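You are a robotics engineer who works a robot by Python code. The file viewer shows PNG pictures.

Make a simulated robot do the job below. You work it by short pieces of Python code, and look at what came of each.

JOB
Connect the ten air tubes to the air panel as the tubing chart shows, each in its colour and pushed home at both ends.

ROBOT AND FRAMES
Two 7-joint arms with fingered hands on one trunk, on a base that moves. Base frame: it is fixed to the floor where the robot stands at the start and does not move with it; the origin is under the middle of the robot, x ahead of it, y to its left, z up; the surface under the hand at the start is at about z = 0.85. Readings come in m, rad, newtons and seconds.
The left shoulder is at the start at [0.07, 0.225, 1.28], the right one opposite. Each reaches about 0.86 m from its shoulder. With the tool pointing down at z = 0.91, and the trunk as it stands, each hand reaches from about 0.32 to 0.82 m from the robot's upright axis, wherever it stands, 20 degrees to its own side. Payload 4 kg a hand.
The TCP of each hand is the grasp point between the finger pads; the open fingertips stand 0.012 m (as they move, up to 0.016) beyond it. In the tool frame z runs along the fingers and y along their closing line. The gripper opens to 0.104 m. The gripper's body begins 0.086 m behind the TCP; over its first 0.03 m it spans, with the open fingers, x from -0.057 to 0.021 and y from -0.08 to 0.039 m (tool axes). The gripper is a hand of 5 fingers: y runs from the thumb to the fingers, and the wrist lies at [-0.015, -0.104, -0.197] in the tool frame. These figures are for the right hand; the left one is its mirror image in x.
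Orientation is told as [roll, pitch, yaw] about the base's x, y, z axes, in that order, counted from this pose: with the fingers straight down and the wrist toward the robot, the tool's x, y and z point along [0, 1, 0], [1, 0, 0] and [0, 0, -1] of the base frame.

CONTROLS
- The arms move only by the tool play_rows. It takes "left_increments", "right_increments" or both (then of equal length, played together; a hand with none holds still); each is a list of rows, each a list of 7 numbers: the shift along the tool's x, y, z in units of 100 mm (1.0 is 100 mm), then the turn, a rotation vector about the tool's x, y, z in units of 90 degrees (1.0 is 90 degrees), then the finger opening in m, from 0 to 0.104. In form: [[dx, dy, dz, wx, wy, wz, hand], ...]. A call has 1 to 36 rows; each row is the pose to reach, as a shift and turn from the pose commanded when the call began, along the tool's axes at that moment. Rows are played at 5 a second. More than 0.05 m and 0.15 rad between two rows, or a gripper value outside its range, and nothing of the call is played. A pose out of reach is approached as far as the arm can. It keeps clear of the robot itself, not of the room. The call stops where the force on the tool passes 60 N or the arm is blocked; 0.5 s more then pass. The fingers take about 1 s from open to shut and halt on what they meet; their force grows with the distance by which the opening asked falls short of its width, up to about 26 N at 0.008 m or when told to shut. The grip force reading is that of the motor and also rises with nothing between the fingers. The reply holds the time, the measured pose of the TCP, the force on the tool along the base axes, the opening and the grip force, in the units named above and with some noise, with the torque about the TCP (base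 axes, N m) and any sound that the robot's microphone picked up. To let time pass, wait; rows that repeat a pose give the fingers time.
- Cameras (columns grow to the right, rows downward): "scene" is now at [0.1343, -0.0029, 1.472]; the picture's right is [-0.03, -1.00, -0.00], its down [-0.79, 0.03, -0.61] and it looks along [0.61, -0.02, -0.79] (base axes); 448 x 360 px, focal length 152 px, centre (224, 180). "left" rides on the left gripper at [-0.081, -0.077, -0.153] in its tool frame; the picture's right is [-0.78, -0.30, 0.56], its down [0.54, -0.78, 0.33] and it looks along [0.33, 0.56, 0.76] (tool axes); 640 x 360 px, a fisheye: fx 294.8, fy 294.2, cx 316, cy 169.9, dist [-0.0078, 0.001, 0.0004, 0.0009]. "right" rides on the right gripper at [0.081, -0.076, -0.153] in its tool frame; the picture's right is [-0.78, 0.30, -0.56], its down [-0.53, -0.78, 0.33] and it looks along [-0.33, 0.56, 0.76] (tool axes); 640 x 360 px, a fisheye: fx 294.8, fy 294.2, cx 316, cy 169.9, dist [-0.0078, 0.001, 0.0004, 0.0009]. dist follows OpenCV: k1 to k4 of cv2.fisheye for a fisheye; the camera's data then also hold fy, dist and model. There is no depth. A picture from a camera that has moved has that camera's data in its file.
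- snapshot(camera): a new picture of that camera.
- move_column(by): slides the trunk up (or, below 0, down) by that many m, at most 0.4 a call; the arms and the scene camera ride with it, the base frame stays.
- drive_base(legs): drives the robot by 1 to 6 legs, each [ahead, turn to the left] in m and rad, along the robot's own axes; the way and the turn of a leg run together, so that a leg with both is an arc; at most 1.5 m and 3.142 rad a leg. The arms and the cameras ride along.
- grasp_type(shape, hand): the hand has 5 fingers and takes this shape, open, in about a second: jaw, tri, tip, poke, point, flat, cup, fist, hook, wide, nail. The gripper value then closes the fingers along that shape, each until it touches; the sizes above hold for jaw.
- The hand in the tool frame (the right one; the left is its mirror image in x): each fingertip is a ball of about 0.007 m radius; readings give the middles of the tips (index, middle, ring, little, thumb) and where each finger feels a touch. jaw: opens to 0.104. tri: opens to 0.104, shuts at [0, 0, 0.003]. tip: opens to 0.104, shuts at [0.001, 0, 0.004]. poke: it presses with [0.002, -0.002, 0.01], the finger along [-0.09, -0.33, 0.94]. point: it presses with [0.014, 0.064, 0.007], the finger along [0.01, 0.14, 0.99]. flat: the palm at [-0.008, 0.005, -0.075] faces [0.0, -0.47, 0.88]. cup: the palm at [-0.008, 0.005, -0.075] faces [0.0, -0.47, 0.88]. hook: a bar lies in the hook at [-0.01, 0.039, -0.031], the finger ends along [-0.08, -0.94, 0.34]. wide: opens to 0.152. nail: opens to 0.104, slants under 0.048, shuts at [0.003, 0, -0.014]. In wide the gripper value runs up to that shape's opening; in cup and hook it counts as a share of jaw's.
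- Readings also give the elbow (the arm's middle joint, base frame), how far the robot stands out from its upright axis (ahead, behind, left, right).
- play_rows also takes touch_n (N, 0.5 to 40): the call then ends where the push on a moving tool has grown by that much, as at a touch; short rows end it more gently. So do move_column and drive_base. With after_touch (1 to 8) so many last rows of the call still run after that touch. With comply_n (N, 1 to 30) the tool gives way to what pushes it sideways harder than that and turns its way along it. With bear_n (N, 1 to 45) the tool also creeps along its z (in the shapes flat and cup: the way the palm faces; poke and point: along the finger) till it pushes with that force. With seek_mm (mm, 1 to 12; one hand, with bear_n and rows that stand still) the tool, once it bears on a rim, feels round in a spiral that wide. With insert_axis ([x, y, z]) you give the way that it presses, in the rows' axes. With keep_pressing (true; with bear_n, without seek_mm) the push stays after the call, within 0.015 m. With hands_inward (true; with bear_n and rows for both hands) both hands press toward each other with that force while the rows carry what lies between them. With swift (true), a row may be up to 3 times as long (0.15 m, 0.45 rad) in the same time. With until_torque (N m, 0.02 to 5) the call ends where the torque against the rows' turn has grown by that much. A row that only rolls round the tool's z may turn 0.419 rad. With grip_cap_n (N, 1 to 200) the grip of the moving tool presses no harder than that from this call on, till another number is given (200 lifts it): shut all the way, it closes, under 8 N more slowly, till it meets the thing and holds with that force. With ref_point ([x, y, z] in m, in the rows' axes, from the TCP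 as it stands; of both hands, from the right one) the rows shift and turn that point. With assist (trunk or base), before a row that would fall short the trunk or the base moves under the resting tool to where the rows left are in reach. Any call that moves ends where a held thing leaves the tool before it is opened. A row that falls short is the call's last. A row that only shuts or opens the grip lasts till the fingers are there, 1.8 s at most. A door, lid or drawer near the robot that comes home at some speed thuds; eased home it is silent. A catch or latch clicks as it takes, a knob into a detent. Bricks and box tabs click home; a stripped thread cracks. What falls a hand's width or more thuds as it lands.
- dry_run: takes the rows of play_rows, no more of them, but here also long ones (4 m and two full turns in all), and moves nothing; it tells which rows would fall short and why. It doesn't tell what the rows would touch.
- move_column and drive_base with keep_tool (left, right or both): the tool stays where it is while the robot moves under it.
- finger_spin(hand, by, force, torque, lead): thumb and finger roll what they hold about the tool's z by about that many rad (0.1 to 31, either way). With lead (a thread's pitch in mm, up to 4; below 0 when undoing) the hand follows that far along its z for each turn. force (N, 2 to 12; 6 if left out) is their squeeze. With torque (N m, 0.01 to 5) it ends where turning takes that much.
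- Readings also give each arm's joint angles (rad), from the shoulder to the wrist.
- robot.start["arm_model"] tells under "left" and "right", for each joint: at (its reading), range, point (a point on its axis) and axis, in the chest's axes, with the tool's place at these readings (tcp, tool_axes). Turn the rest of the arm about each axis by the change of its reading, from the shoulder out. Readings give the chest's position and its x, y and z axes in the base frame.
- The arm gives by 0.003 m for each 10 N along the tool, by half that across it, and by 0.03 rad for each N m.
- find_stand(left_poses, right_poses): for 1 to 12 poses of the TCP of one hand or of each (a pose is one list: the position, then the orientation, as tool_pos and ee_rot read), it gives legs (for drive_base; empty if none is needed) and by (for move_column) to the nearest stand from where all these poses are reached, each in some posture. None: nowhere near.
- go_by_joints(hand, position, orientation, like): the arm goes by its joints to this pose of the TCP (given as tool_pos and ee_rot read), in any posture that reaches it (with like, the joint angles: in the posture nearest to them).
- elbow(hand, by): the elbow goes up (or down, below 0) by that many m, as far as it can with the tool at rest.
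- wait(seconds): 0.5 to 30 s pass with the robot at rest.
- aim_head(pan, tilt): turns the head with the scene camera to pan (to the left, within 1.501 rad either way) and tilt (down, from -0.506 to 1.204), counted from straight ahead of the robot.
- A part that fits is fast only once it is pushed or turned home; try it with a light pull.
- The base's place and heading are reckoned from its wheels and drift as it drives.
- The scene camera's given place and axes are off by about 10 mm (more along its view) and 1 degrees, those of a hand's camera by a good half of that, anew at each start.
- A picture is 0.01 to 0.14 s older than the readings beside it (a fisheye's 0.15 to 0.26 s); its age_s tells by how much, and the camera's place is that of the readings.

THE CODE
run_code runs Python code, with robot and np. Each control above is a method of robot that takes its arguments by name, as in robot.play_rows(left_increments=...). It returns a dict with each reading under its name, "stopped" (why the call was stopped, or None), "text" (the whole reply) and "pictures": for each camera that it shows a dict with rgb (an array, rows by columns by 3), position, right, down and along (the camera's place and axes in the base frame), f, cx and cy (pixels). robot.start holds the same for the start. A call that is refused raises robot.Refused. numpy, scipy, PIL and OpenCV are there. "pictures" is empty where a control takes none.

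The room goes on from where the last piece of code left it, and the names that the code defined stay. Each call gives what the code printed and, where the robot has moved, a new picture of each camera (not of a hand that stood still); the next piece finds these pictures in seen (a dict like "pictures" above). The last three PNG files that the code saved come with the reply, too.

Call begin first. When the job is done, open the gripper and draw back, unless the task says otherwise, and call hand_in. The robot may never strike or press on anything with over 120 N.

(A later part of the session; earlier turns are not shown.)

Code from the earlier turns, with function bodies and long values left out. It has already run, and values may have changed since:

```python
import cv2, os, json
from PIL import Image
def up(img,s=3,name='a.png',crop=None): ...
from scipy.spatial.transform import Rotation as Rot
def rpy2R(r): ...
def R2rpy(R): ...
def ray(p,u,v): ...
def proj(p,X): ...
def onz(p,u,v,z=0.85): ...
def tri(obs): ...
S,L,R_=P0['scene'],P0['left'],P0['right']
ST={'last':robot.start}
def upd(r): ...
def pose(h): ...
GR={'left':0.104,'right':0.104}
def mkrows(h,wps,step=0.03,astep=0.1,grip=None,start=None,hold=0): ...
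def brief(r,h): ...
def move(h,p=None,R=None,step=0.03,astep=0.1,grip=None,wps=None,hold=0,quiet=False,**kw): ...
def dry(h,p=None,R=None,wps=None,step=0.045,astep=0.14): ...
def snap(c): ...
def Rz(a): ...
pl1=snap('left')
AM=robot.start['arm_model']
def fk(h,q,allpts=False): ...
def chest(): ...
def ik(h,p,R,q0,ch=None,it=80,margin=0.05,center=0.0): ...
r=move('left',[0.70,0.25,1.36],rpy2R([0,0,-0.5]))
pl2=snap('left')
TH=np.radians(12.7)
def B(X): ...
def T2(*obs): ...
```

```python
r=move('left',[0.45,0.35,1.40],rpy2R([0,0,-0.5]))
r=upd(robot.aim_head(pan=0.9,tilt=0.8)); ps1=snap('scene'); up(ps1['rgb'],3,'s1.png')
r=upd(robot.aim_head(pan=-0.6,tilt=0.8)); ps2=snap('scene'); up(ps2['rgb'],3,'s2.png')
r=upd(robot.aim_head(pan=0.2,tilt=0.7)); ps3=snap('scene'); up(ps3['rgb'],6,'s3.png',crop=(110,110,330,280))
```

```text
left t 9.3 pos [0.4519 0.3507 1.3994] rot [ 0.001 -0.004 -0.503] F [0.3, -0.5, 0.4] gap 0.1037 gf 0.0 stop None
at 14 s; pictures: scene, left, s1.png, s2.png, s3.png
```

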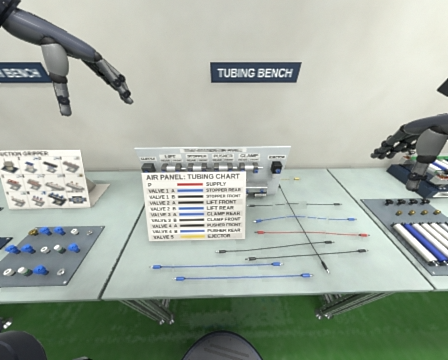

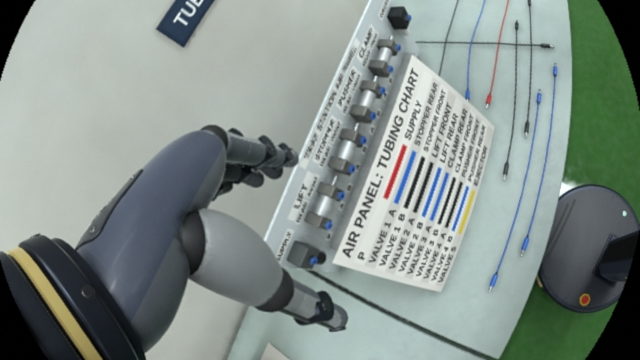

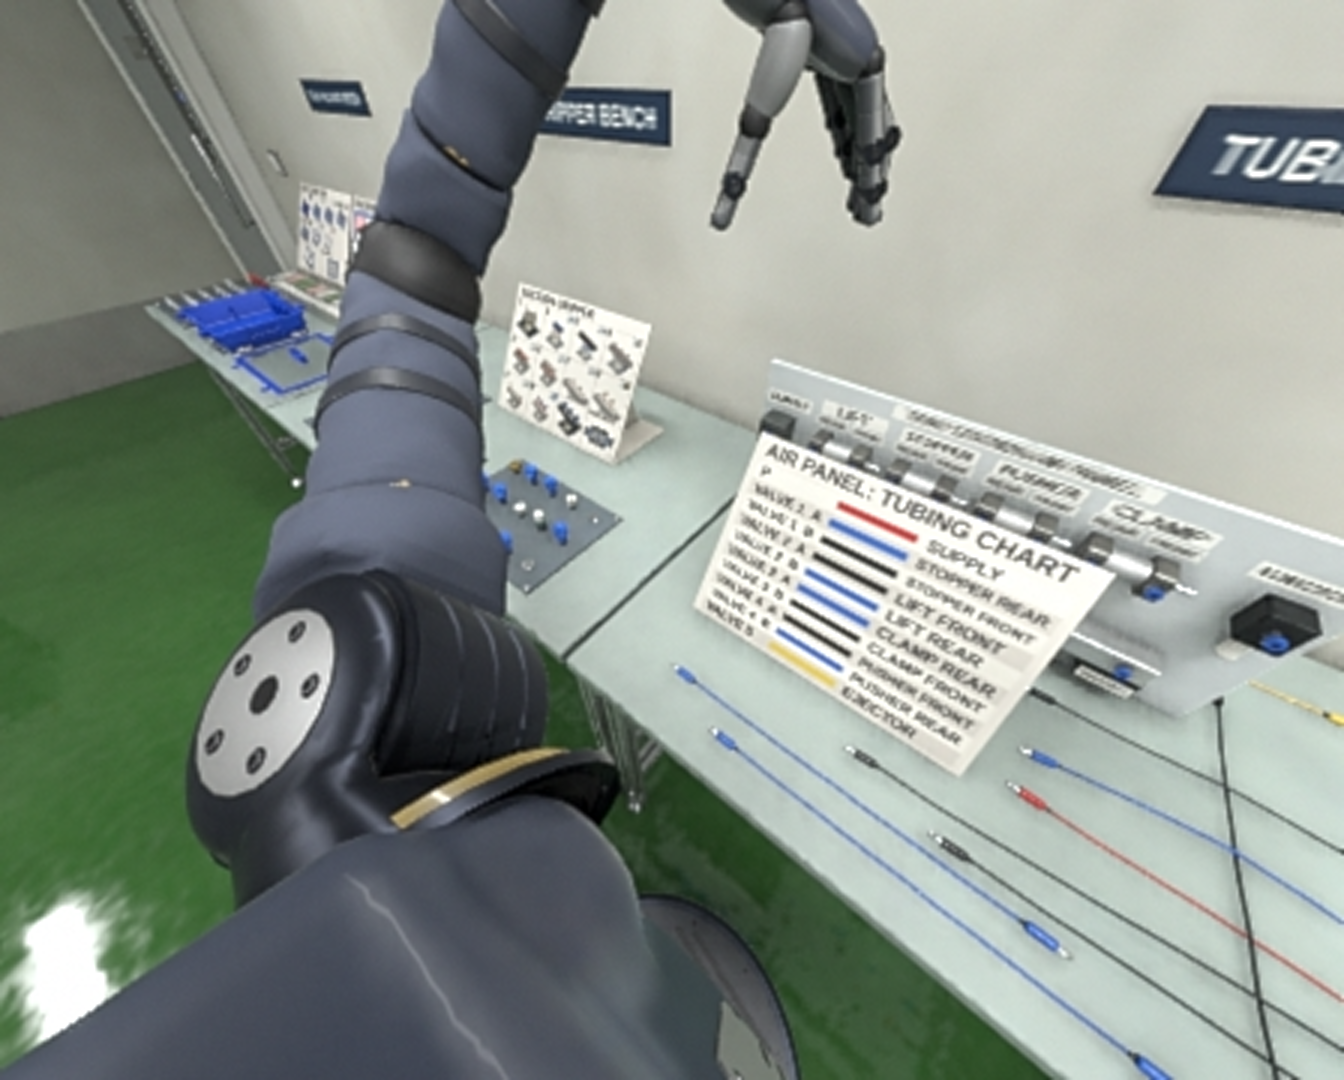

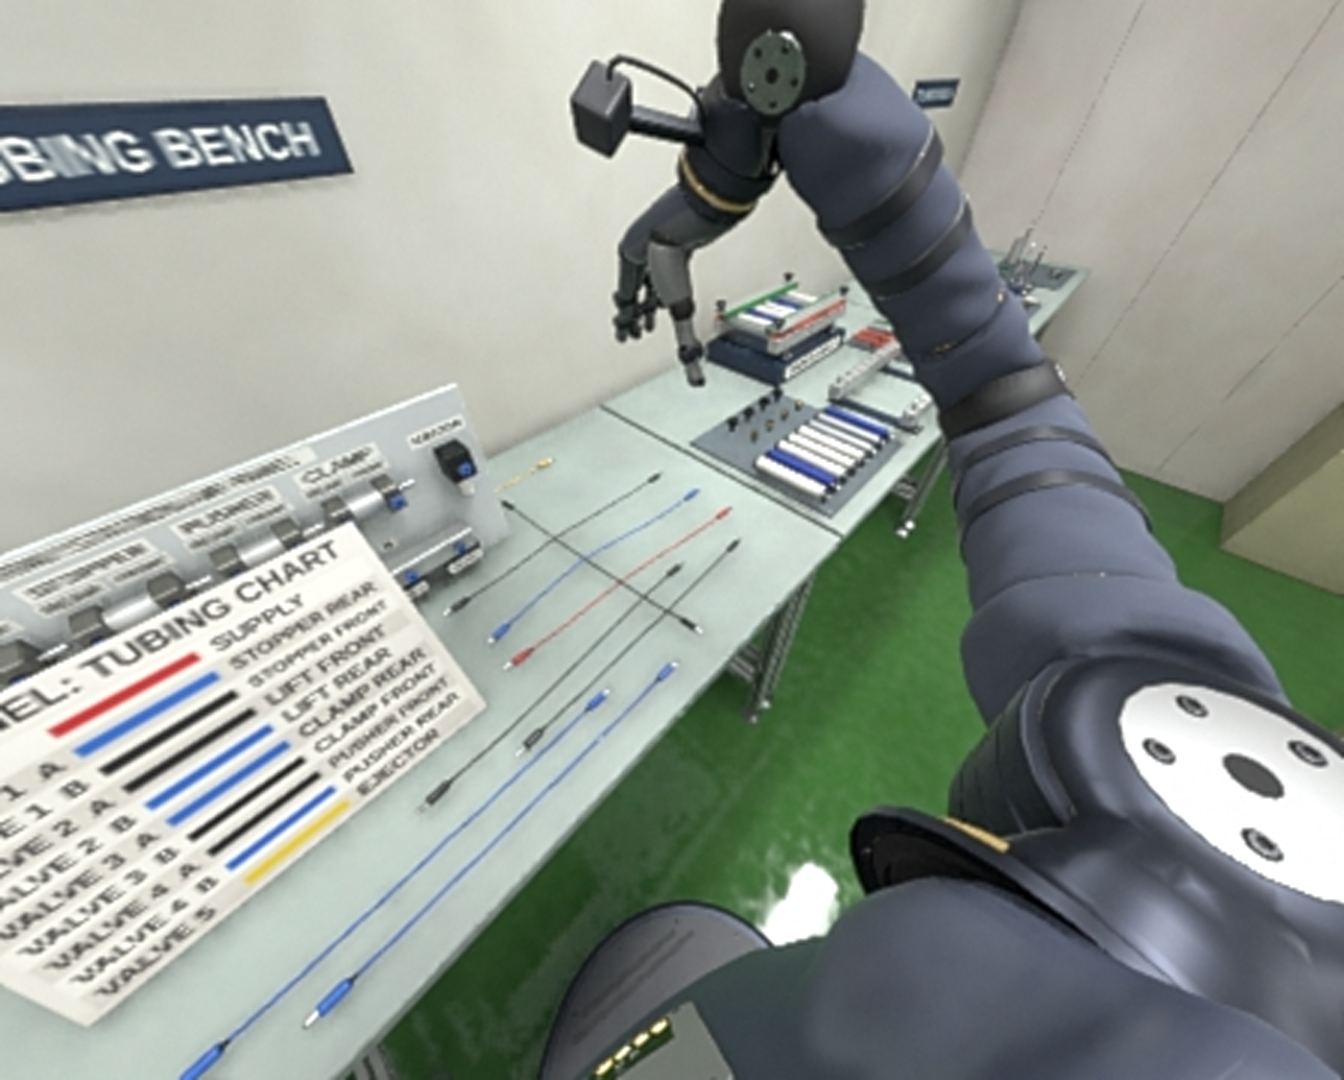

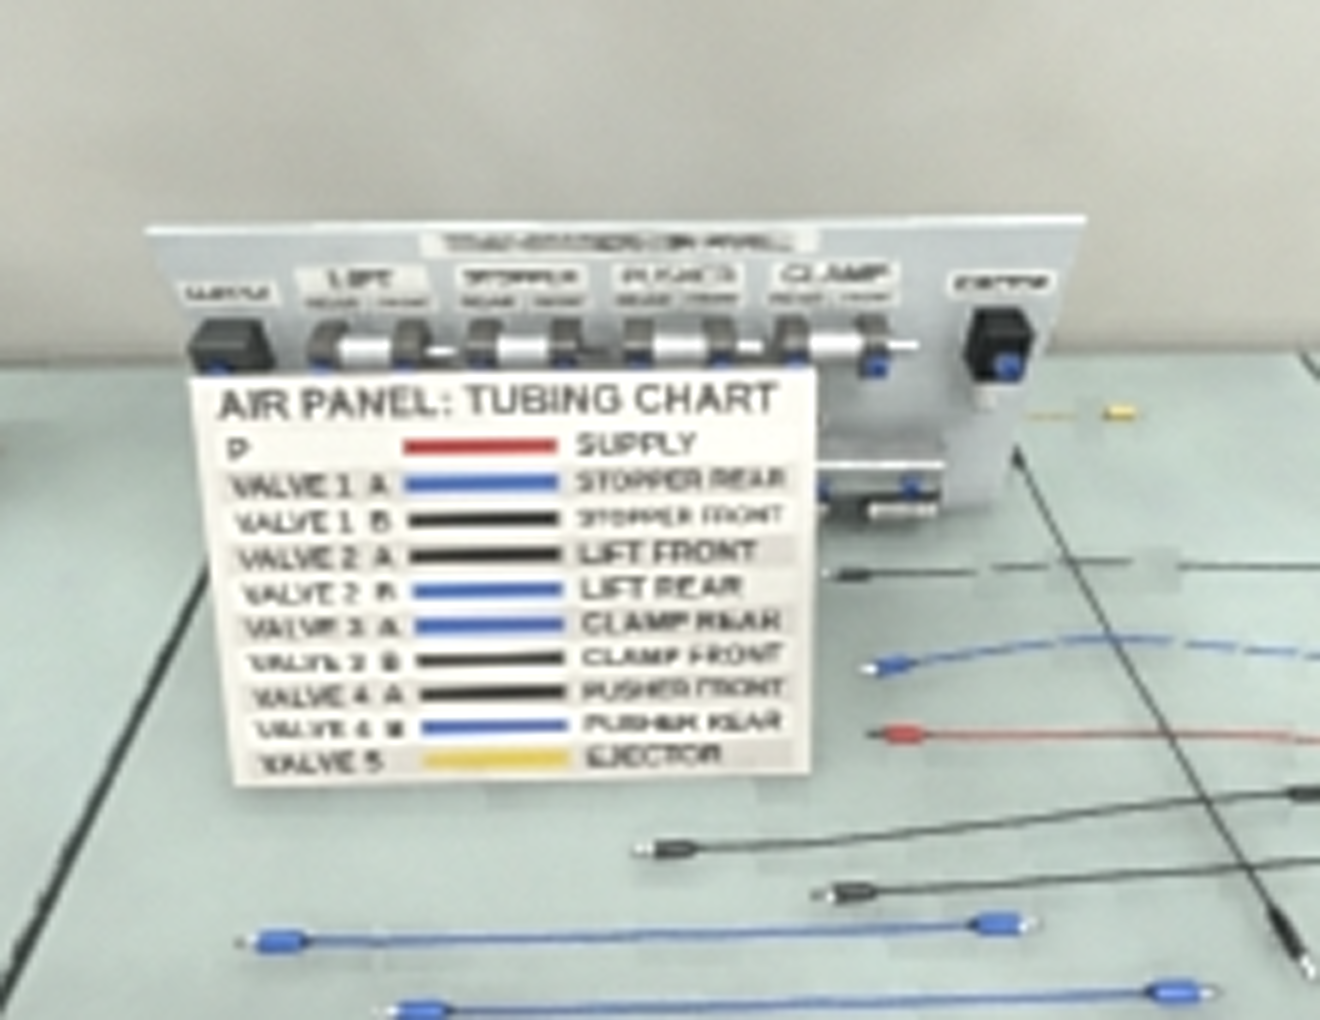

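```python
def grip(h,g,n=1,**kw):
    GR[h]=g
    r=upd(robot.play_rows(**{h+'_increments':[[0,0,0,0,0,0,g]]*n},**kw)); return r
ims=[]
for sh in ('tri','tip','nail','jaw'):
    r=upd(robot.grasp_type(shape=sh,hand='right'))
    for g in (0.04,0.025,0.010):
        r=grip('right',g,2); print(sh,g,r['right_finger_gap'],r['right_fingertips'])
    a=snap('right')['rgb']; b=snap('scene')['rgb']
    ims.append(np.hstack([a,cv2.resize(b[0:150,160:310],(360,360),interpolation=cv2.INTER_CUBIC)]))
    r=upd(robot.aim_head(pan=-0.6,tilt=0.8))
Image.fromarray(np.vstack(ims)).save('a.png')
```

```text
tri 0.04 0.0388 [[0.0093, 0.0265, 0.0039], [-0.0096, 0.0257, 0.0037], [-0.0248, -0.0074, -0.0545], [-0.0363, -0.0078, -0.062], [0.0002, -0.0269, 0.0024]]
tri 0.025 0.0255 [[0.0093, 0.0199, 0.0035], [-0.0096, 0.0196, 0.0029], [-0.0248, -0.0074, -0.0545], [-0.0361, -0.0079, -0.0603], [0.0008, -0.0209, 0.0035]]
tri 0.01 0.0078 [[0.0079, 0.0118, 0.0041], [-0.0099, 0.0126, 0.0038], [-0.025, -0.0063, -0.0566], [-0.0363, -0.008, -0.0622], [0.0003, -0.0114, 0.0028]]
tip 0.04 0.0378 [[-0.0002, 0.0256, 0.004], [-0.0078, -0.0043, -0.0471], [-0.0253, -0.0056, -0.0547], [-0.0361, -0.0077, -0.0625], [0.0003, -0.0269, 0.0036]]
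tip 0.025 0.0239 [[-0.0001, 0.0199, 0.0045], [-0.0087, -0.0038, -0.0472], [-0.0253, -0.0056, -0.0547], [-0.0365, -0.0082, -0.0605], [0.0005, -0.0203, 0.0033]]
tip 0.01 0.0108 [[0.002, 0.0102, 0.0034], [-0.0095, -0.0041, -0.0481], [-0.0245, -0.008, -0.056], [-0.0359, -0.0085, -0.0631], [0.0001, -0.0114, 0.0012]]
nail 0.04 0.0406 [[0.0011, 0.0272, -0.0135], [-0.0093, -0.0041, -0.0468], [-0.0252, -0.0075, -0.0548], [-0.036, -0.0076, -0.0609], [0.0003, -0.0285, -0.0154]]
nail 0.025 0.0247 [[0.0024, 0.0188, -0.0146], [-0.0093, -0.0041, -0.0468], [-0.0252, -0.0075, -0.0548], [-0.0357, -0.0078, -0.0616], [0.0024, -0.0191, -0.0152]]
nail 0.01 0.0096 [[0.0037, 0.0124, -0.0133], [-0.0093, -0.0041, -0.0468], [-0.0251, -0.0074, -0.0565], [-0.0357, -0.0078, -0.0616], [0.003, -0.0132, -0.0147]]
jaw 0.04 0.041 [[0.0061, 0.0269, 0.0038], [-0.0113, 0.0266, 0.0031], [-0.0269, 0.0279, 0.0001], [-0.043, 0.0298, -0.0116], [0.0005, -0.028, 0.003]]
jaw 0.025 0.0227 [[0.0058, 0.0187, 0.0042], [-0.0107, 0.0201, 0.0037], [-0.0267, 0.0202, -0.0001], [-0.0438, 0.0215, -0.0119], [-0.0001, -0.0202, 0.0025]]
jaw 0.01 0.0093 [[0.0063, 0.0115, 0.0034], [-0.0116, 0.0127, 0.004], [-0.0264, 0.0124, 0.0001], [-0.0424, 0.0146, -0.0123], [0.0002, -0.0123, 0.0018]]
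at 41 s; pictures: scene, right, a.png
```

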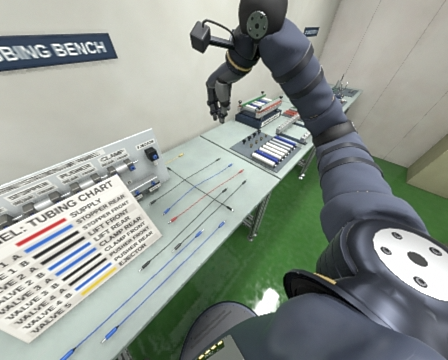

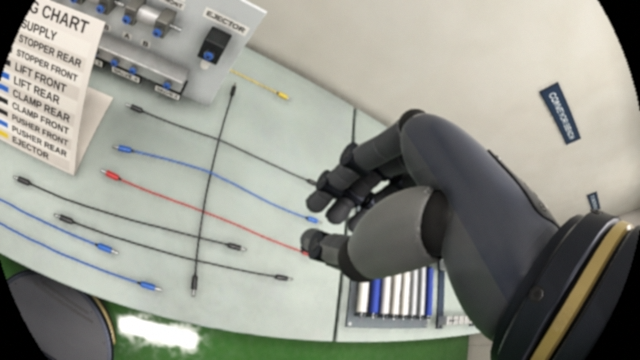

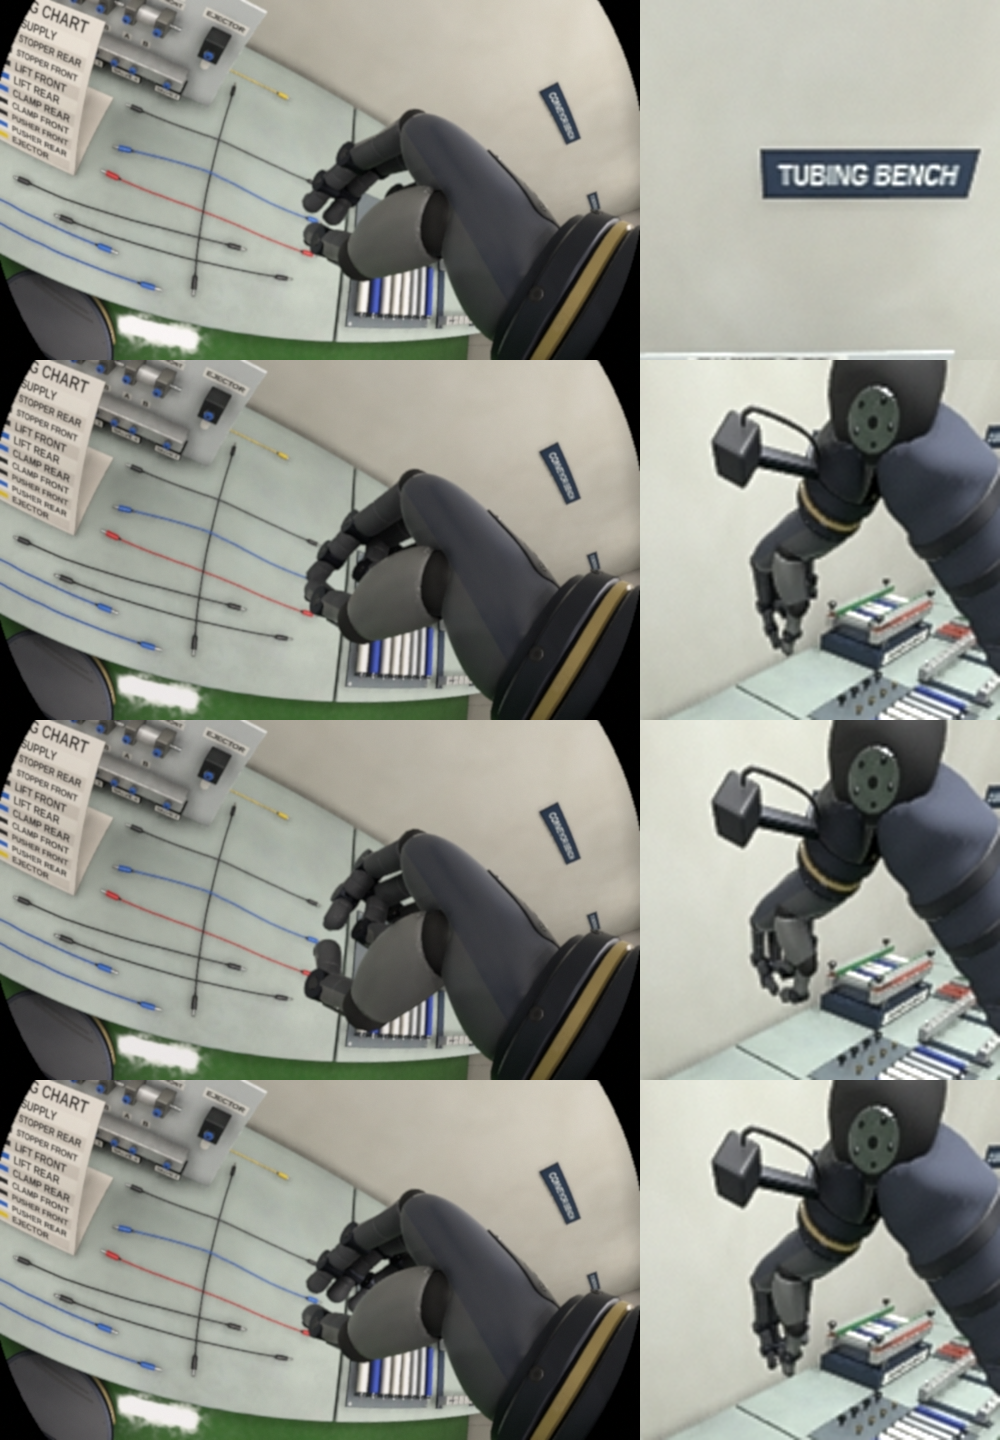

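```python
r=upd(robot.grasp_type(shape='tip',hand='right')); r=upd(robot.grasp_type(shape='tip',hand='left'))
grip('right',0.03,2); grip('left',0.03,2)
r=upd(robot.drive_base(legs=[[0,float(TH)]])); print(r['robot x, y, heading'],r['stopped'])
r=upd(robot.aim_head(pan=0,tilt=0.75))
def W(X): return Rz(TH)@np.asarray(X,float)
UP=np.array([0,0,1.])
def Rplug(h,yaw,tilt,roll=0):
    """tool orientation (bench frame) for a level plug pointing at yaw; degrees"""
    yaw,a,ro=np.radians([yaw,tilt,roll])
    d=np.array([np.cos(yaw),np.sin(yaw),0]); s=1 if h=='right' else -1
    x=s*(np.cos(a)*d+np.sin(a)*UP); z=np.sin(a)*d-np.cos(a)*UP; y=np.cross(z,x)
    return Rot.from_rotvec(d*ro*s).as_matrix()@np.array([x,y,z]).T
qa=[1.0,0.5,-0.8,1.6,1.2,-1.2,0.5]; qb=[1.0,0.5,-0.8,1.6,-1.9,1.2,-2.3]
for cx,cz in ((0,1.28),(0.08,1.28),(0.0,1.4)):
  for nm,p,R in [('ins low',[0.71,0,0.915],Rplug('right',0,45)),('ins low',[0.71,-0.3,0.915],Rplug('right',0,45)),('ins low',[0.71,0.3,0.915],Rplug('right',0,45)),('ins up',[0.71,0,1.055],Rplug('right',0,45)),('pick90',[0.5,-0.1,0.86],Rplug('right',90,45)),('pick180',[0.4,-0.1,0.86],Rplug('right',180,45)),('pick-90',[0.5,-0.4,0.86],Rplug('right',-90,45))]:
    for q0 in (qa,qb):
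        q,e=ik('right',p,R,q0,ch=(np.array([cx,0,cz]),np.eye(3)),center=0.1)
        print(cx,cz,nm,p,np.round(q,2),round(e,4))
```

```text
[-0.0011, 0.0029, 0.218] None
0 1.28 ins low [0.71, 0, 0.915] [ 0.96 -0.35 -0.81  0.41 -0.52 -1.41  2.73] 0.0448
0 1.28 ins low [0.71, 0, 0.915] [ 1.22 -0.35 -2.04  0.39 -2.38  1.37 -0.16] 0.0229
0 1.28 ins low [0.71, -0.3, 0.915] [ 0.53  0.03 -0.14  1.24 -0.7  -1.19  2.06] 0.0
0 1.28 ins low [0.71, -0.3, 0.915] [ 1.36  0.5  -2.01  1.24 -2.61  1.29 -0.05] 0.0
0 1.28 ins low [0.71, 0.3, 0.915] [ 1.05 -0.35 -0.88  0.08 -0.47 -1.66  2.95] 0.425
0 1.28 ins low [0.71, 0.3, 0.915] [ 1.16 -0.35 -1.84  0.08 -2.6   1.65 -0.17] 0.422
0 1.28 ins up [0.71, 0, 1.055] [ 0.98 -0.35 -0.65  0.86 -0.62 -1.71  2.39] 0.0055
0 1.28 ins up [0.71, 0, 1.055] [ 1.6  -0.22 -2.04  0.86 -2.15  1.59 -0.12] 0.0
0 1.28 pick90 [0.5, -0.1, 0.86] [ 0.25  0.71 -0.73  1.76  0.83 -0.51  0.86] 0.0
0 1.28 pick90 [0.5, -0.1, 0.86] [ 0.38  0.8  -0.93  1.76 -2.4   0.41 -2.07] 0.0
0 1.28 pick180 [0.4, -0.1, 0.86] [ 0.76  0.45 -1.04  1.13  1.82 -1.61 -0.82] 0.0
0 1.28 pick180 [0.4, -0.1, 0.86] [ 0.7   0.31 -0.81  1.   -1.54  1.74 -2.95] 0.3181
0 1.28 pick-90 [0.5, -0.4, 0.86] [ 1.14  0.4  -1.76  0.76  1.23 -1.96 -2.44] 0.0015
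0 1.28 pick-90 [0.5, -0.4, 0.86] [ 1.11  0.22 -1.35  0.11 -1.58  1.96 -2.95] 0.8366
0.08 1.28 ins low [0.71, 0, 0.915] [ 0.56 -0.35 -0.64  1.03 -0.89 -1.61  2.49] 0.0016
0.08 1.28 ins low [0.71, 0, 0.915] [ 1.37 -0.2  -2.14  1.03 -2.28  1.62  0.19] 0.0
0.08 1.28 ins low [0.71, -0.3, 0.915] [ 0.28  0.02 -0.11  1.6  -0.71 -1.27  1.96] 0.0
0.08 1.28 ins low [0.71, -0.3, 0.915] [ 1.36  0.65 -2.02  1.6  -2.71  1.47  0.08] 0.0
0.08 1.28 ins low [0.71, 0.3, 0.915] [ 1.   -0.35 -1.    0.08 -0.39 -1.76  2.95] 0.4114
0.08 1.28 ins low [0.71, 0.3, 0.915] [ 1.09 -0.35 -1.96  0.08 -2.51  1.74 -0.11] 0.3958
0.08 1.28 ins up [0.71, 0, 1.055] [ 0.71 -0.35 -0.65  1.3  -0.84 -1.87  2.22] 0.005
0.08 1.28 ins up [0.71, 0, 1.055] [ 1.73 -0.15 -2.11  1.29 -2.02  1.7   0.17] 0.0
0.08 1.28 pick90 [0.5, -0.1, 0.86] [ 0.    0.8  -0.67  1.99  0.59 -0.48  1.05] 0.0
0.08 1.28 pick90 [0.5, -0.1, 0.86] [-0.    0.8  -0.66  1.99 -2.54  0.49 -2.11] 0.0001
0.08 1.28 pick180 [0.4, -0.1, 0.86] [ 0.61  0.61 -1.06  1.5   1.82 -1.47 -0.69] 0.0
0.08 1.28 pick180 [0.4, -0.1, 0.86] [ 0.47  0.46 -0.76  1.44 -1.54  1.67 -2.95] 0.2635
0.08 1.28 pick-90 [0.5, -0.4, 0.86] [ 1.17  0.63 -1.88  1.26  1.38 -1.94 -2.13] 0.0
0.08 1.28 pick-90 [0.5, -0.4, 0.86] [ 0.96  0.09 -1.93  0.33 -1.84  1.87 -2.95] 0.8156
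0.0 1.4 ins low [0.71, 0, 0.915] [ 0.9  -0.35 -0.54  0.08 -0.9  -1.17  2.95] 0.0964
0.0 1.4 ins low [0.71, 0, 0.915] [ 1.07 -0.22 -2.09  0.48 -2.51  1.32  0.02] 0.1118
0.0 1.4 ins low [0.71, -0.3, 0.915] [ 0.56 -0.   -0.12  0.79 -0.91 -0.9   2.4 ] 0.0001
0.0 1.4 ins low [0.71, -0.3, 0.915] [ 1.13  0.28 -2.09  0.78 -2.64  1.05  0.05] 0.0
0.0 1.4 ins low [0.71, 0.3, 0.915] [ 0.87 -0.35 -0.81  0.08 -0.68 -1.57  2.95] 0.4582
0.0 1.4 ins low [0.71, 0.3, 0.915] [ 0.98 -0.35 -1.87  0.08 -2.71  1.55 -0.08] 0.4495
0.0 1.4 ins up [0.71, 0, 1.055] [ 0.94 -0.35 -0.77  0.53 -0.56 -1.47  2.66] 0.0255
0.0 1.4 ins up [0.71, 0, 1.055] [ 1.29 -0.33 -2.06  0.52 -2.33  1.43 -0.13] 0.0001
0.0 1.4 pick90 [0.5, -0.1, 0.86] [ 0.34  0.62 -1.01  1.35  1.26 -0.16  0.43] 0.0
0.0 1.4 pick90 [0.5, -0.1, 0.86] [ 0.46  0.67 -1.22  1.35 -2.21  0.06 -2.26] 0.0
0.0 1.4 pick180 [0.4, -0.1, 0.86] [ 0.72  0.13 -0.85  0.45  1.52 -1.63 -1.26] 0.0001
0.0 1.4 pick180 [0.4, -0.1, 0.86] [ 0.86 -0.03 -0.98  0.08 -1.51  1.59 -2.95] 0.477
0.0 1.4 pick-90 [0.5, -0.4, 0.86] [ 0.9   0.27 -1.49  0.48  0.89 -1.81 -2.53] 0.0311
0.0 1.4 pick-90 [0.5, -0.4, 0.86] [ 0.95 -0.   -1.69  0.21 -1.86  1.88 -2.95] 0.7813
at 49 s; pictures: scene, right, left
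```

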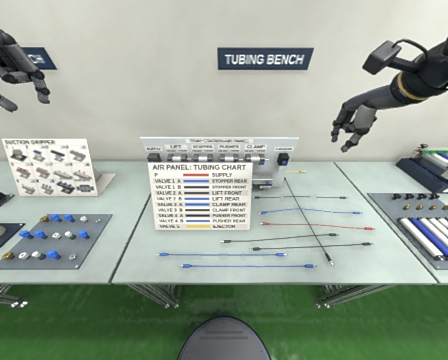

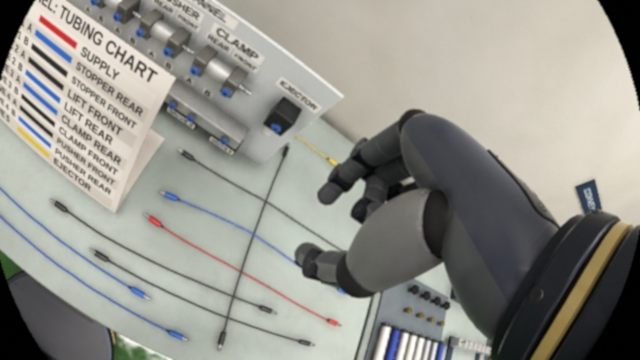

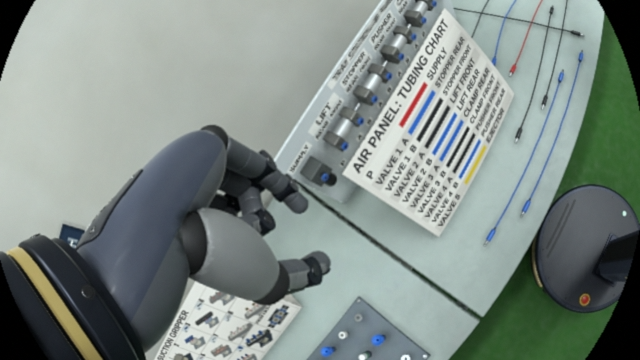

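```python
FR={'R':Rz(-TH),'t':np.zeros(3)}   # bench = R@base+t
def toB(X): return FR['R']@np.asarray(X,float)+FR['t']
def toW(X): return FR['R'].T@(np.asarray(X,float)-FR['t'])
def pose(h):
    r=ST['last']; return toB(r[h+'_tool_pos']),FR['R']@rpy2R(r[h+'_ee_rot'])
def chest():
    r=ST['last']; return toB(r['chest position']),FR['R']@np.array(r['chest axes']).T
def joints(h): return np.array(ST['last'][h+'_joint angles'])
def brief(r,h):
    p,R=pose(h)
    print(h,'t',r.get('time'),'pos',p,'rpy',np.round(np.degrees(R2rpy(R)),1),'F',np.round(FR['R']@np.array(r[h+'_ft_force']),1),'gap',r[h+'_finger_gap'],'gf',r[h+'_grasp_force'],'q',np.round(joints(h),2),'stop',r['stopped'],extra(r))
KNOWN=('time','left_','right_','trunk travel','robot x','stands out','chest','head pan','left joints allow','right joints allow')
STD=('tool_pos','ee_rot','ft_force','ft_torque','finger_gap','grasp_force','shape','fingertips','joint angles','elbow')
def extra(r):
    out=[]
    for l in r['text'].split('\n'):
        k=l.split(':')[0]
        if k in [a+b for a in ('left_','right_') for b in STD]: continue
        if l.startswith(('time','trunk travel','robot x','stands out','chest','head pan','left joints allow','right joints allow')): continue
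        out.append(l)
    return ' | '.join(out)
CAL={c:np.zeros(6) for c in ('left','right','scene')}
def fix(p,c,cal=None):
    cal=CAL[c] if cal is None else cal
    raw=p.get('raw',None)
    if raw is None: raw=(toB(p['position']),FR['R']@np.array([p['right'],p['down'],p['along']]).T)
    o,M=raw; U,_,Vt=np.linalg.svd(M); M=U@Vt
    M2=M@Rot.from_rotvec(cal[3:]).as_matrix(); q=dict(p); q['raw']=raw; q['cam']=c
    q['position']=o+M@cal[:3]; q['right'],q['down'],q['along']=M2.T
    return q
def snap(c):
    r=robot.snapshot(camera=c); upd(r); p=fix(r['pictures'][c],c)
    p['tcp']={h:pose(h) for h in ('left','right')}
    return p
def gbj(h,p,R,like=None):
    kw={} if like is None else {'like':[float(x) for x in like]}
    r=upd(robot.go_by_joints(hand=h,position=[float(x) for x in toW(p)],orientation=[float(x) for x in R2rpy(FR['R'].T@R)],**kw)); brief(r,h); return r
def warp(p,X):
    uv=proj(p,X).astype(np.float32)
    return cv2.remap(p['rgb'],uv[...,0],uv[...,1],cv2.INTER_CUBIC,borderMode=cv2.BORDER_CONSTANT)
def plane(p,o,ex,ey,w,h,res):
    a,b=np.meshgrid((np.arange(w)-w/2)*res,(np.arange(h)-h/2)*res)
    return warp(p,np.asarray(o)+a[...,None]*np.asarray(ex)+b[...,None]*np.asarray(ey))
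def view(p,X,size=0.2,w=900,h=700,upv=(0,0,1)):
    """virtual upright pinhole picture aimed at X; size = width in m at X"""
    X=np.asarray(X,float); z=X-p['position']; D=np.linalg.norm(z); z/=D
    x=np.cross(z,upv); x/=np.linalg.norm(x); y=np.cross(z,x)
    img=plane(p,X,x,y,w,h,size/w)
    return dict(rgb=img,position=p['position'],right=x,down=y,along=z,f=D*w/size,cx=w/2,cy=h/2)
def save(img,name='a.png'):
    Image.fromarray(img['rgb'] if isinstance(img,dict) else img).save(name)
print(robot.snapshot(camera='right').keys())
p=np.array([0.45,-0.35,1.25]); R=rpy2R([0,0,0.3])
q,e=ik('right',p,R,qa,center=0.1); print(q,e)
r=gbj('right',p,R,q)
```

```text
dict_keys(['stopped', 'text', 'taken', 'pictures'])
[ 1.3815  1.3937 -0.7763  2.0297  1.6013 -1.5195  0.3355] 2.3668367860710207e-05
right t 54.9 pos [ 0.45   -0.3509  1.2505] rpy [ 0.3  0.  17.4] F [-0.1  0.1  0.2] gap 0.0319 gf 0.0 q [ 1.45  1.4  -0.84  2.02  1.62 -1.52  0.33] stop None
at 55 s; pictures: scene, right
```

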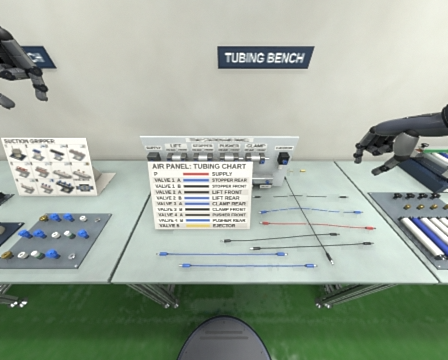

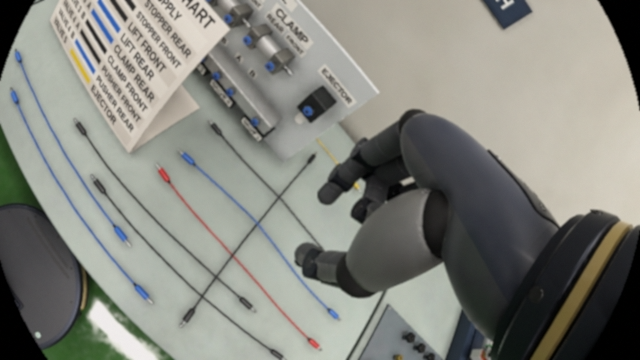

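```python
def handsph(h,g=0.02):
    s=np.array([[0,g/2+0.007,0.003,0.008],[0,-g/2-0.007,0.003,0.008],[0.003,g/2+0.016,-0.018,0.010],[0.005,0.033+g/4,-0.04,0.012],[0.008,0.033,-0.075,0.016],
      [-0.012,0.03,-0.075,0.014],[-0.03,0.028,-0.075,0.014],[-0.046,0.022,-0.08,0.014],[-0.01,0.025,-0.04,0.012],[-0.027,0.02,-0.045,0.012],[-0.04,0.018,-0.052,0.012],
      [-0.009,-0.004,-0.047,0.009],[-0.025,-0.006,-0.055,0.009],[-0.036,-0.008,-0.062,0.009],
      [0,-g/2-0.013,-0.018,0.011],[0,-0.028-g/4,-0.04,0.015],[0,-0.04,-0.07,0.02],[-0.017,-0.015,-0.11,0.042],[-0.015,-0.055,-0.14,0.042],[-0.015,-0.104,-0.197,0.06],[0.086,-0.085,-0.165,0.033]])
    if h=='left': s[:,0]*=-1
    return s
OBS={'table':([0.30,-3,0.80],[1.04,3,0.85]),'wall':([1.045,-3,0],[2,3,3]),'panel':([0.778,-0.335,0.85],[0.792,0.38,1.165]),
     'cyl':([0.733,-0.30,1.03],[0.78,0.35,1.085]),'man':([0.733,-0.25,0.885],[0.78,0.33,0.945]),
     'conv':([0.35,-1.5,0.85],[0.75,-0.80,0.90]),'conv2':([0.75,-1.5,0.85],[1.04,-0.92,1.05]),'grp':([0.35,0.54,0.85],[0.68,1.2,0.89]),'chart2':([0.72,0.64,0.85],[0.98,1.15,1.14])}
for i in range(6):
    OBS['chart%d'%(i+10)]=([0.50+0.025*i,-0.112,0.85+0.044*i],[0.535+0.025*i,0.316,0.895+0.044*i])
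def clear(h,p,R,q=None,g=0.02,skip=(),ch=None):
    s=handsph(h,g); C=p+s[:,:3]@R.T; rad=s[:,3]
    if q is not None:
        c,Cm=chest() if ch is None else ch
        _,_,pts,_=fk(h,q,True); pts=pts@Cm.T+c
        A=np.array([pts[3]+(pts[5]-pts[3])*t for t in np.linspace(0,1,7)]+[pts[1]+(pts[3]-pts[1])*t for t in np.linspace(0.3,1,5)])
        C=np.r_[C,A]; rad=np.r_[rad,np.full(len(A),0.06)]
    best=(9,None,None)
    for n,(lo,hi) in OBS.items():
        if n in skip: continue
        d=np.linalg.norm(np.maximum(np.maximum(np.array(lo)-C,C-np.array(hi)),0),axis=1)-rad
        if d.min()<best[0]: best=(round(float(d.min()),3),n,int(d.argmin()))
    return best
def checkpath(h,wps,skip=(),g=0.02,start=None,ch=None):
    pp,Rp=pose(h) if start is None else start[:2]; q=joints(h) if start is None else start[2]; worst=(9,); emax=0
    for p,R in wps:
        p=pp if p is None else np.asarray(p,float); R=Rp if R is None else R
        rv=Rot.from_matrix(Rp.T@R).as_rotvec(); n=max(1,int(np.ceil(max(np.linalg.norm(p-pp)/0.03,np.linalg.norm(rv)/0.15))))
        for i in range(1,n+1):
            pi=pp+(p-pp)*i/n; Ri=Rp@Rot.from_rotvec(rv*i/n).as_matrix()
            q,e=ik(h,pi,Ri,q,it=22,center=0.03,ch=ch); emax=max(emax,e)
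            c=clear(h,pi,Ri,q,g,skip,ch)
            if c[0]<worst[0]: worst=c
        pp,Rp=p,R
    return worst,round(emax,4),np.round(q,2)
CAMT={'right':(np.array([0.081,-0.076,-0.153]),np.array([[-0.78,0.30,-0.56],[-0.53,-0.78,0.33],[-0.33,0.56,0.76]]).T),
      'left':(np.array([-0.081,-0.077,-0.153]),np.array([[-0.78,-0.30,0.56],[0.54,-0.78,0.33],[0.33,0.56,0.76]]).T)}
def fakecam(h,p,R):
    o,M=CAMT[h]; M=R@M
    return dict(position=p+R@o,right=M[:,0],down=M[:,1],along=M[:,2],f=294.8,fy=294.2,cx=316,cy=169.9,dist=[-0.0078,0.001,0.0004,0.0009],model='fisheye')
def visible(h,uv):
    u,v=uv[...,0],uv[...,1]
    if h=='left': u=632-u
    return (u>40)&(u<600)&(v>10)&(v<350)&((u<290)|(v<95))
CC=np.array([0.58,0.10,0.98]); CEX=np.array([0,-1.,0]); CEY=np.array([-0.15,0,-0.265]); CEY/=np.linalg.norm(CEY)
G=np.array([CC+a*CEX+b*CEY for a in np.linspace(-0.18,0.18,7) for b in np.linspace(-0.13,0.13,5)])
rng=np.random.default_rng(0)
def calposes(h,n=11):
    s=1 if h=='right' else -1; out=[]; cur=(*pose(h),joints(h)); tries=0
    while len(out)<n and tries<4000:
        tries+=1
        p=np.array([rng.uniform(0.36,0.55),0.1-s*rng.uniform(-0.05,0.35),rng.uniform(0.98,1.25)])
        R=Rplug(h,s*rng.uniform(-20,110),rng.uniform(-10,60),rng.uniform(-30,70))
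        if visible(h,proj(fakecam(h,p,R),G)).mean()<0.6: continue
        if clear(h,p,R)[0]<0.05: continue
        if out and min(np.linalg.norm(Rot.from_matrix(R.T@o[1]).as_rotvec()) for o in out)<0.33: continue
        if (p+R@np.array([0,-0.104,-0.197]))[0]<0.27: continue
        w,e,q=checkpath(h,[(p,R)],start=cur)
        if w[0]<0.045 or e>0.002: continue
        out.append((p,R)); cur=(p,R,q); print(h,p,np.round(np.degrees(R2rpy(R))),w,q)
    return out
cpR=calposes('right')
```

```text
right [ 0.4753 -0.1418  1.1268] [ 47. -30.  12.] (0.121, 'chart14', 0) [ 0.74  1.34 -0.99  2.23  1.18 -0.09  0.81]
right [ 0.4437 -0.2318  1.115 ] [ 33.  70. -55.] (0.122, 'chart14', 0) [ 0.79  1.35 -0.71  2.01  1.93 -1.26  1.99]
right [ 0.5403 -0.034   1.1846] [ 27.  49. -45.] (0.075, 'chart15', 3) [ 1.47  0.58 -1.12  1.68  1.55 -1.58  2.2 ]
right [ 0.4254 -0.0221  1.2408] [  8.  -6. -37.] (0.097, 'chart15', 3) [ 2.15  0.25 -1.57  2.05  1.52 -1.91  2.37]
right [ 0.5272 -0.1749  1.1603] [55. 45. 15.] (0.088, 'chart15', 3) [ 1.42  0.89 -1.24  1.42  2.1  -1.47  0.94]
right [0.4595 0.1144 1.2451] [-10.  47. -36.] (0.072, 'chart15', 3) [ 1.88 -0.1  -1.44  0.97  1.98 -1.92  1.68]
right [ 0.5014 -0.1908  1.0175] [ 47.  68. -19.] (0.055, 'chart14', 4) [ 1.07  1.   -1.2   1.54  1.99 -1.27  1.39]
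right [ 0.5219 -0.1789  1.0856] [ 48.  38. -49.] (0.084, 'chart12', 0) [ 1.13  1.15 -1.15  2.17  1.1  -1.11  2.42]
right [ 0.5468 -0.1848  1.1901] [34.  6.  6.] (0.092, 'chart14', 0) [ 1.32  1.04 -0.99  1.84  1.57 -1.18  0.9 ]
right [ 0.4952 -0.1876  1.163 ] [ 30.  26. -62.] (0.111, 'chart15', 0) [ 1.46  0.99 -1.14  2.2   1.26 -1.7   2.48]
right [ 0.4413 -0.1872  1.002 ] [56. -4.  4.] (0.108, 'chart11', 0) [ 1.59  1.36 -2.24  2.09  0.92  0.14  1.4 ]
at 55 s; pictures: none, as the robot has not moved
```

```python
def go(h,p=None,R=None,wps=None,minc=0.02,skip=(),step=0.035,astep=0.12,quiet=True,check=True,**kw):
    wps=[(p,R)] if wps is None else wps
    if check:
        w,e,q=checkpath(h,wps,skip,g=kw.get('grip') or GR[h])
        if w[0]<minc: raise Exception('clearance %s'%(w,))
        if e>0.01: print('ik warn',e,q)
    rows=mkrows(h,wps,step,astep)
    if len(rows)>35:
        for p,R in wps:
            p0,Ra=pose(h); p=p0 if p is None else np.asarray(p,float); R=Ra if R is None else R
            n=int(np.ceil(len(mkrows(h,[(p,R)],step,astep))/30))
            for i in range(1,n+1):
                r=move(h,p0+(p-p0)*i/n,Ra@Rot.from_rotvec(Rot.from_matrix(Ra.T@R).as_rotvec()*i/n).as_matrix(),step=step,astep=astep,quiet=True,**kw)
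                if r['stopped']: break
            if r['stopped']: break
    else: r=move(h,wps=wps,step=step,astep=astep,quiet=True,**kw)
    pl=[w[0] for w in wps if w[0] is not None]
    off=np.linalg.norm(pose(h)[0]-pl[-1]) if pl else 0
    if (not quiet) or r['stopped'] or off>0.005 or extra(r): brief(r,h)
    return r
def wait(t=0.5): return upd(robot.wait(seconds=t))
calR=[]
for p,R in cpR:
    r=go('right',p,R)
    if r['stopped']: break
    wait(); calR.append(snap('right'))
save(np.vstack([np.hstack([cv2.resize(calR[min(i*3+j,len(calR)-1)]['rgb'],(480,270)) for j in range(3)]) for i in range(4)]))
```

```text
at 88 s; pictures: scene, right, a.png
```

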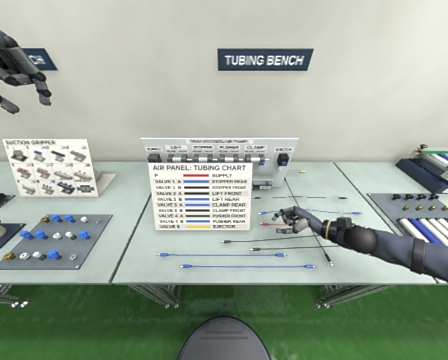

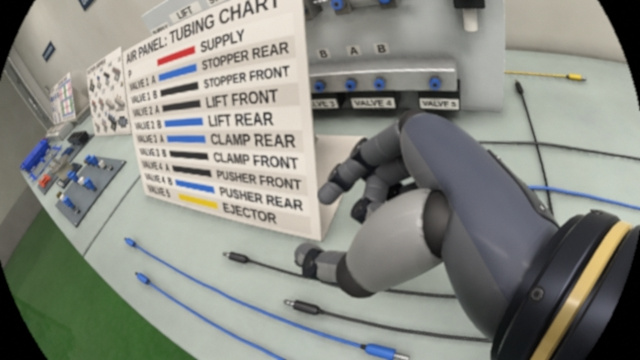

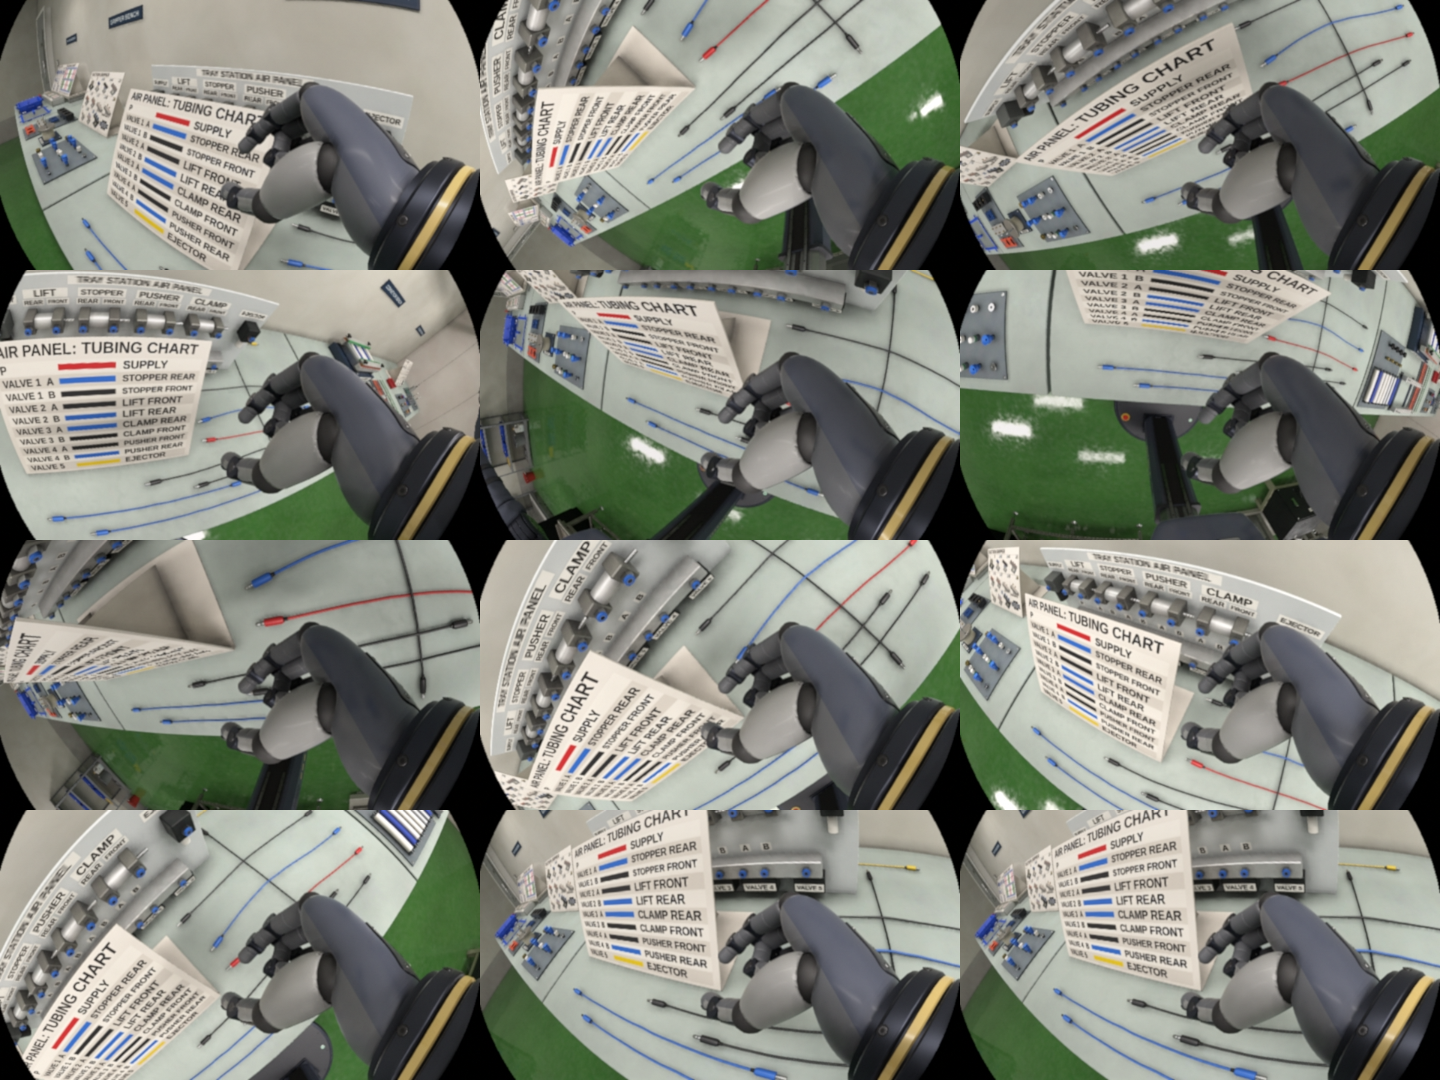

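```python
go('right',[0.45,-0.42,1.15],rpy2R([0.3,0,0.3]))
cpL=calposes('left')
calL=[]
for p,R in cpL:
    r=go('left',p,R)
    if r['stopped']: break
    wait(); calL.append(snap('left'))
def sheet(ims,cols=3,size=None):
    ims=[i['rgb'] if isinstance(i,dict) else i for i in ims]
    if size: ims=[cv2.resize(i,size,interpolation=cv2.INTER_AREA) for i in ims]
    while len(ims)%cols: ims.append(np.zeros_like(ims[0]))
    return np.vstack([np.hstack(ims[i:i+cols]) for i in range(0,len(ims),cols)])
save(sheet([plane(p,CC,CEX,CEY,460,340,0.001) for p in calR+calL],4,(345,255)))
```

```text
ik warn 0.0769 [ 1.12  1.65 -0.99  1.82 -1.15  1.07  2.95]
right t 89.6 pos [ 0.4439 -0.25    1.0406] rpy [45.8 -3.6  7.5] F [-0.8 -0.2 -0.6] gap 0.0319 gf 0.0 q [ 2.12  1.52 -2.55  2.07 -0.78  0.3   3.02] stop None right hand out of reach, approached as far as the arm can: row 3 (row 3: joint 3, 7 at its end (1 is at the shoulder); short by 0.031 m and 0.087 rad)
left [0.4747 0.2561 1.2048] [-7. 63. 25.] (0.105, 'chart15', 4) [ 1.71  0.88 -1.47  1.35  2.07 -1.96  1.16]
left [0.4134 0.3423 1.1334] [-21.  11.  -7.] (0.11, 'chart15', 4) [ 1.42  1.63 -1.28  2.09  1.78 -1.14  0.48]
left [0.4879 0.2773 1.1497] [ -2. -15.  -6.] (0.116, 'chart14', 0) [ 1.33  1.42 -1.2   2.35  0.95 -1.07  0.96]
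left [0.3612 0.3385 1.1627] [-38.  29.  25.] (0.129, 'chart14', 0) [ 1.25  1.9  -1.11  2.24  1.95 -1.09  1.12]
left [0.5444 0.0786 1.191 ] [ 1.  7. 48.] (0.091, 'chart15', 0) [ 1.83  0.34 -1.55  1.62  1.35 -1.94  2.02]
left [0.4667 0.2889 1.2118] [-48.  22.  49.] (0.1, 'chart15', 0) [ 1.59  1.57 -1.28  2.34  1.34 -1.18  2.14]
left [0.5417 0.3366 1.2263] [-46. -18. -13.] (0.126, 'chart15', 0) [ 1.27  1.43 -1.14  1.62  2.48 -0.85 -0.21]
left [0.4272 0.0548 1.2311] [-9.  8. 79.] (0.129, 'chart15', 0) [ 2.17  0.27 -1.7   1.88  1.88 -1.92  2.94]
left [0.4794 0.1505 1.0366] [-25. -11.  29.] (0.069, 'chart12', 0) [ 1.56  0.88 -1.97  2.41  0.32 -1.47  2.36]
left [0.5299 0.3939 1.1241] [-40.  41.  61.] (0.066, 'chart13', 0) [ 1.34  1.49 -1.27  1.82  1.61 -1.1   1.83]
left [0.4896 0.387  1.1359] [-26.  59.  43.] (0.11, 'chart14', 0) [ 1.33  1.28 -1.16  1.41  1.95 -1.65  1.26]
at 122 s; pictures: scene, right, left, a.png
```

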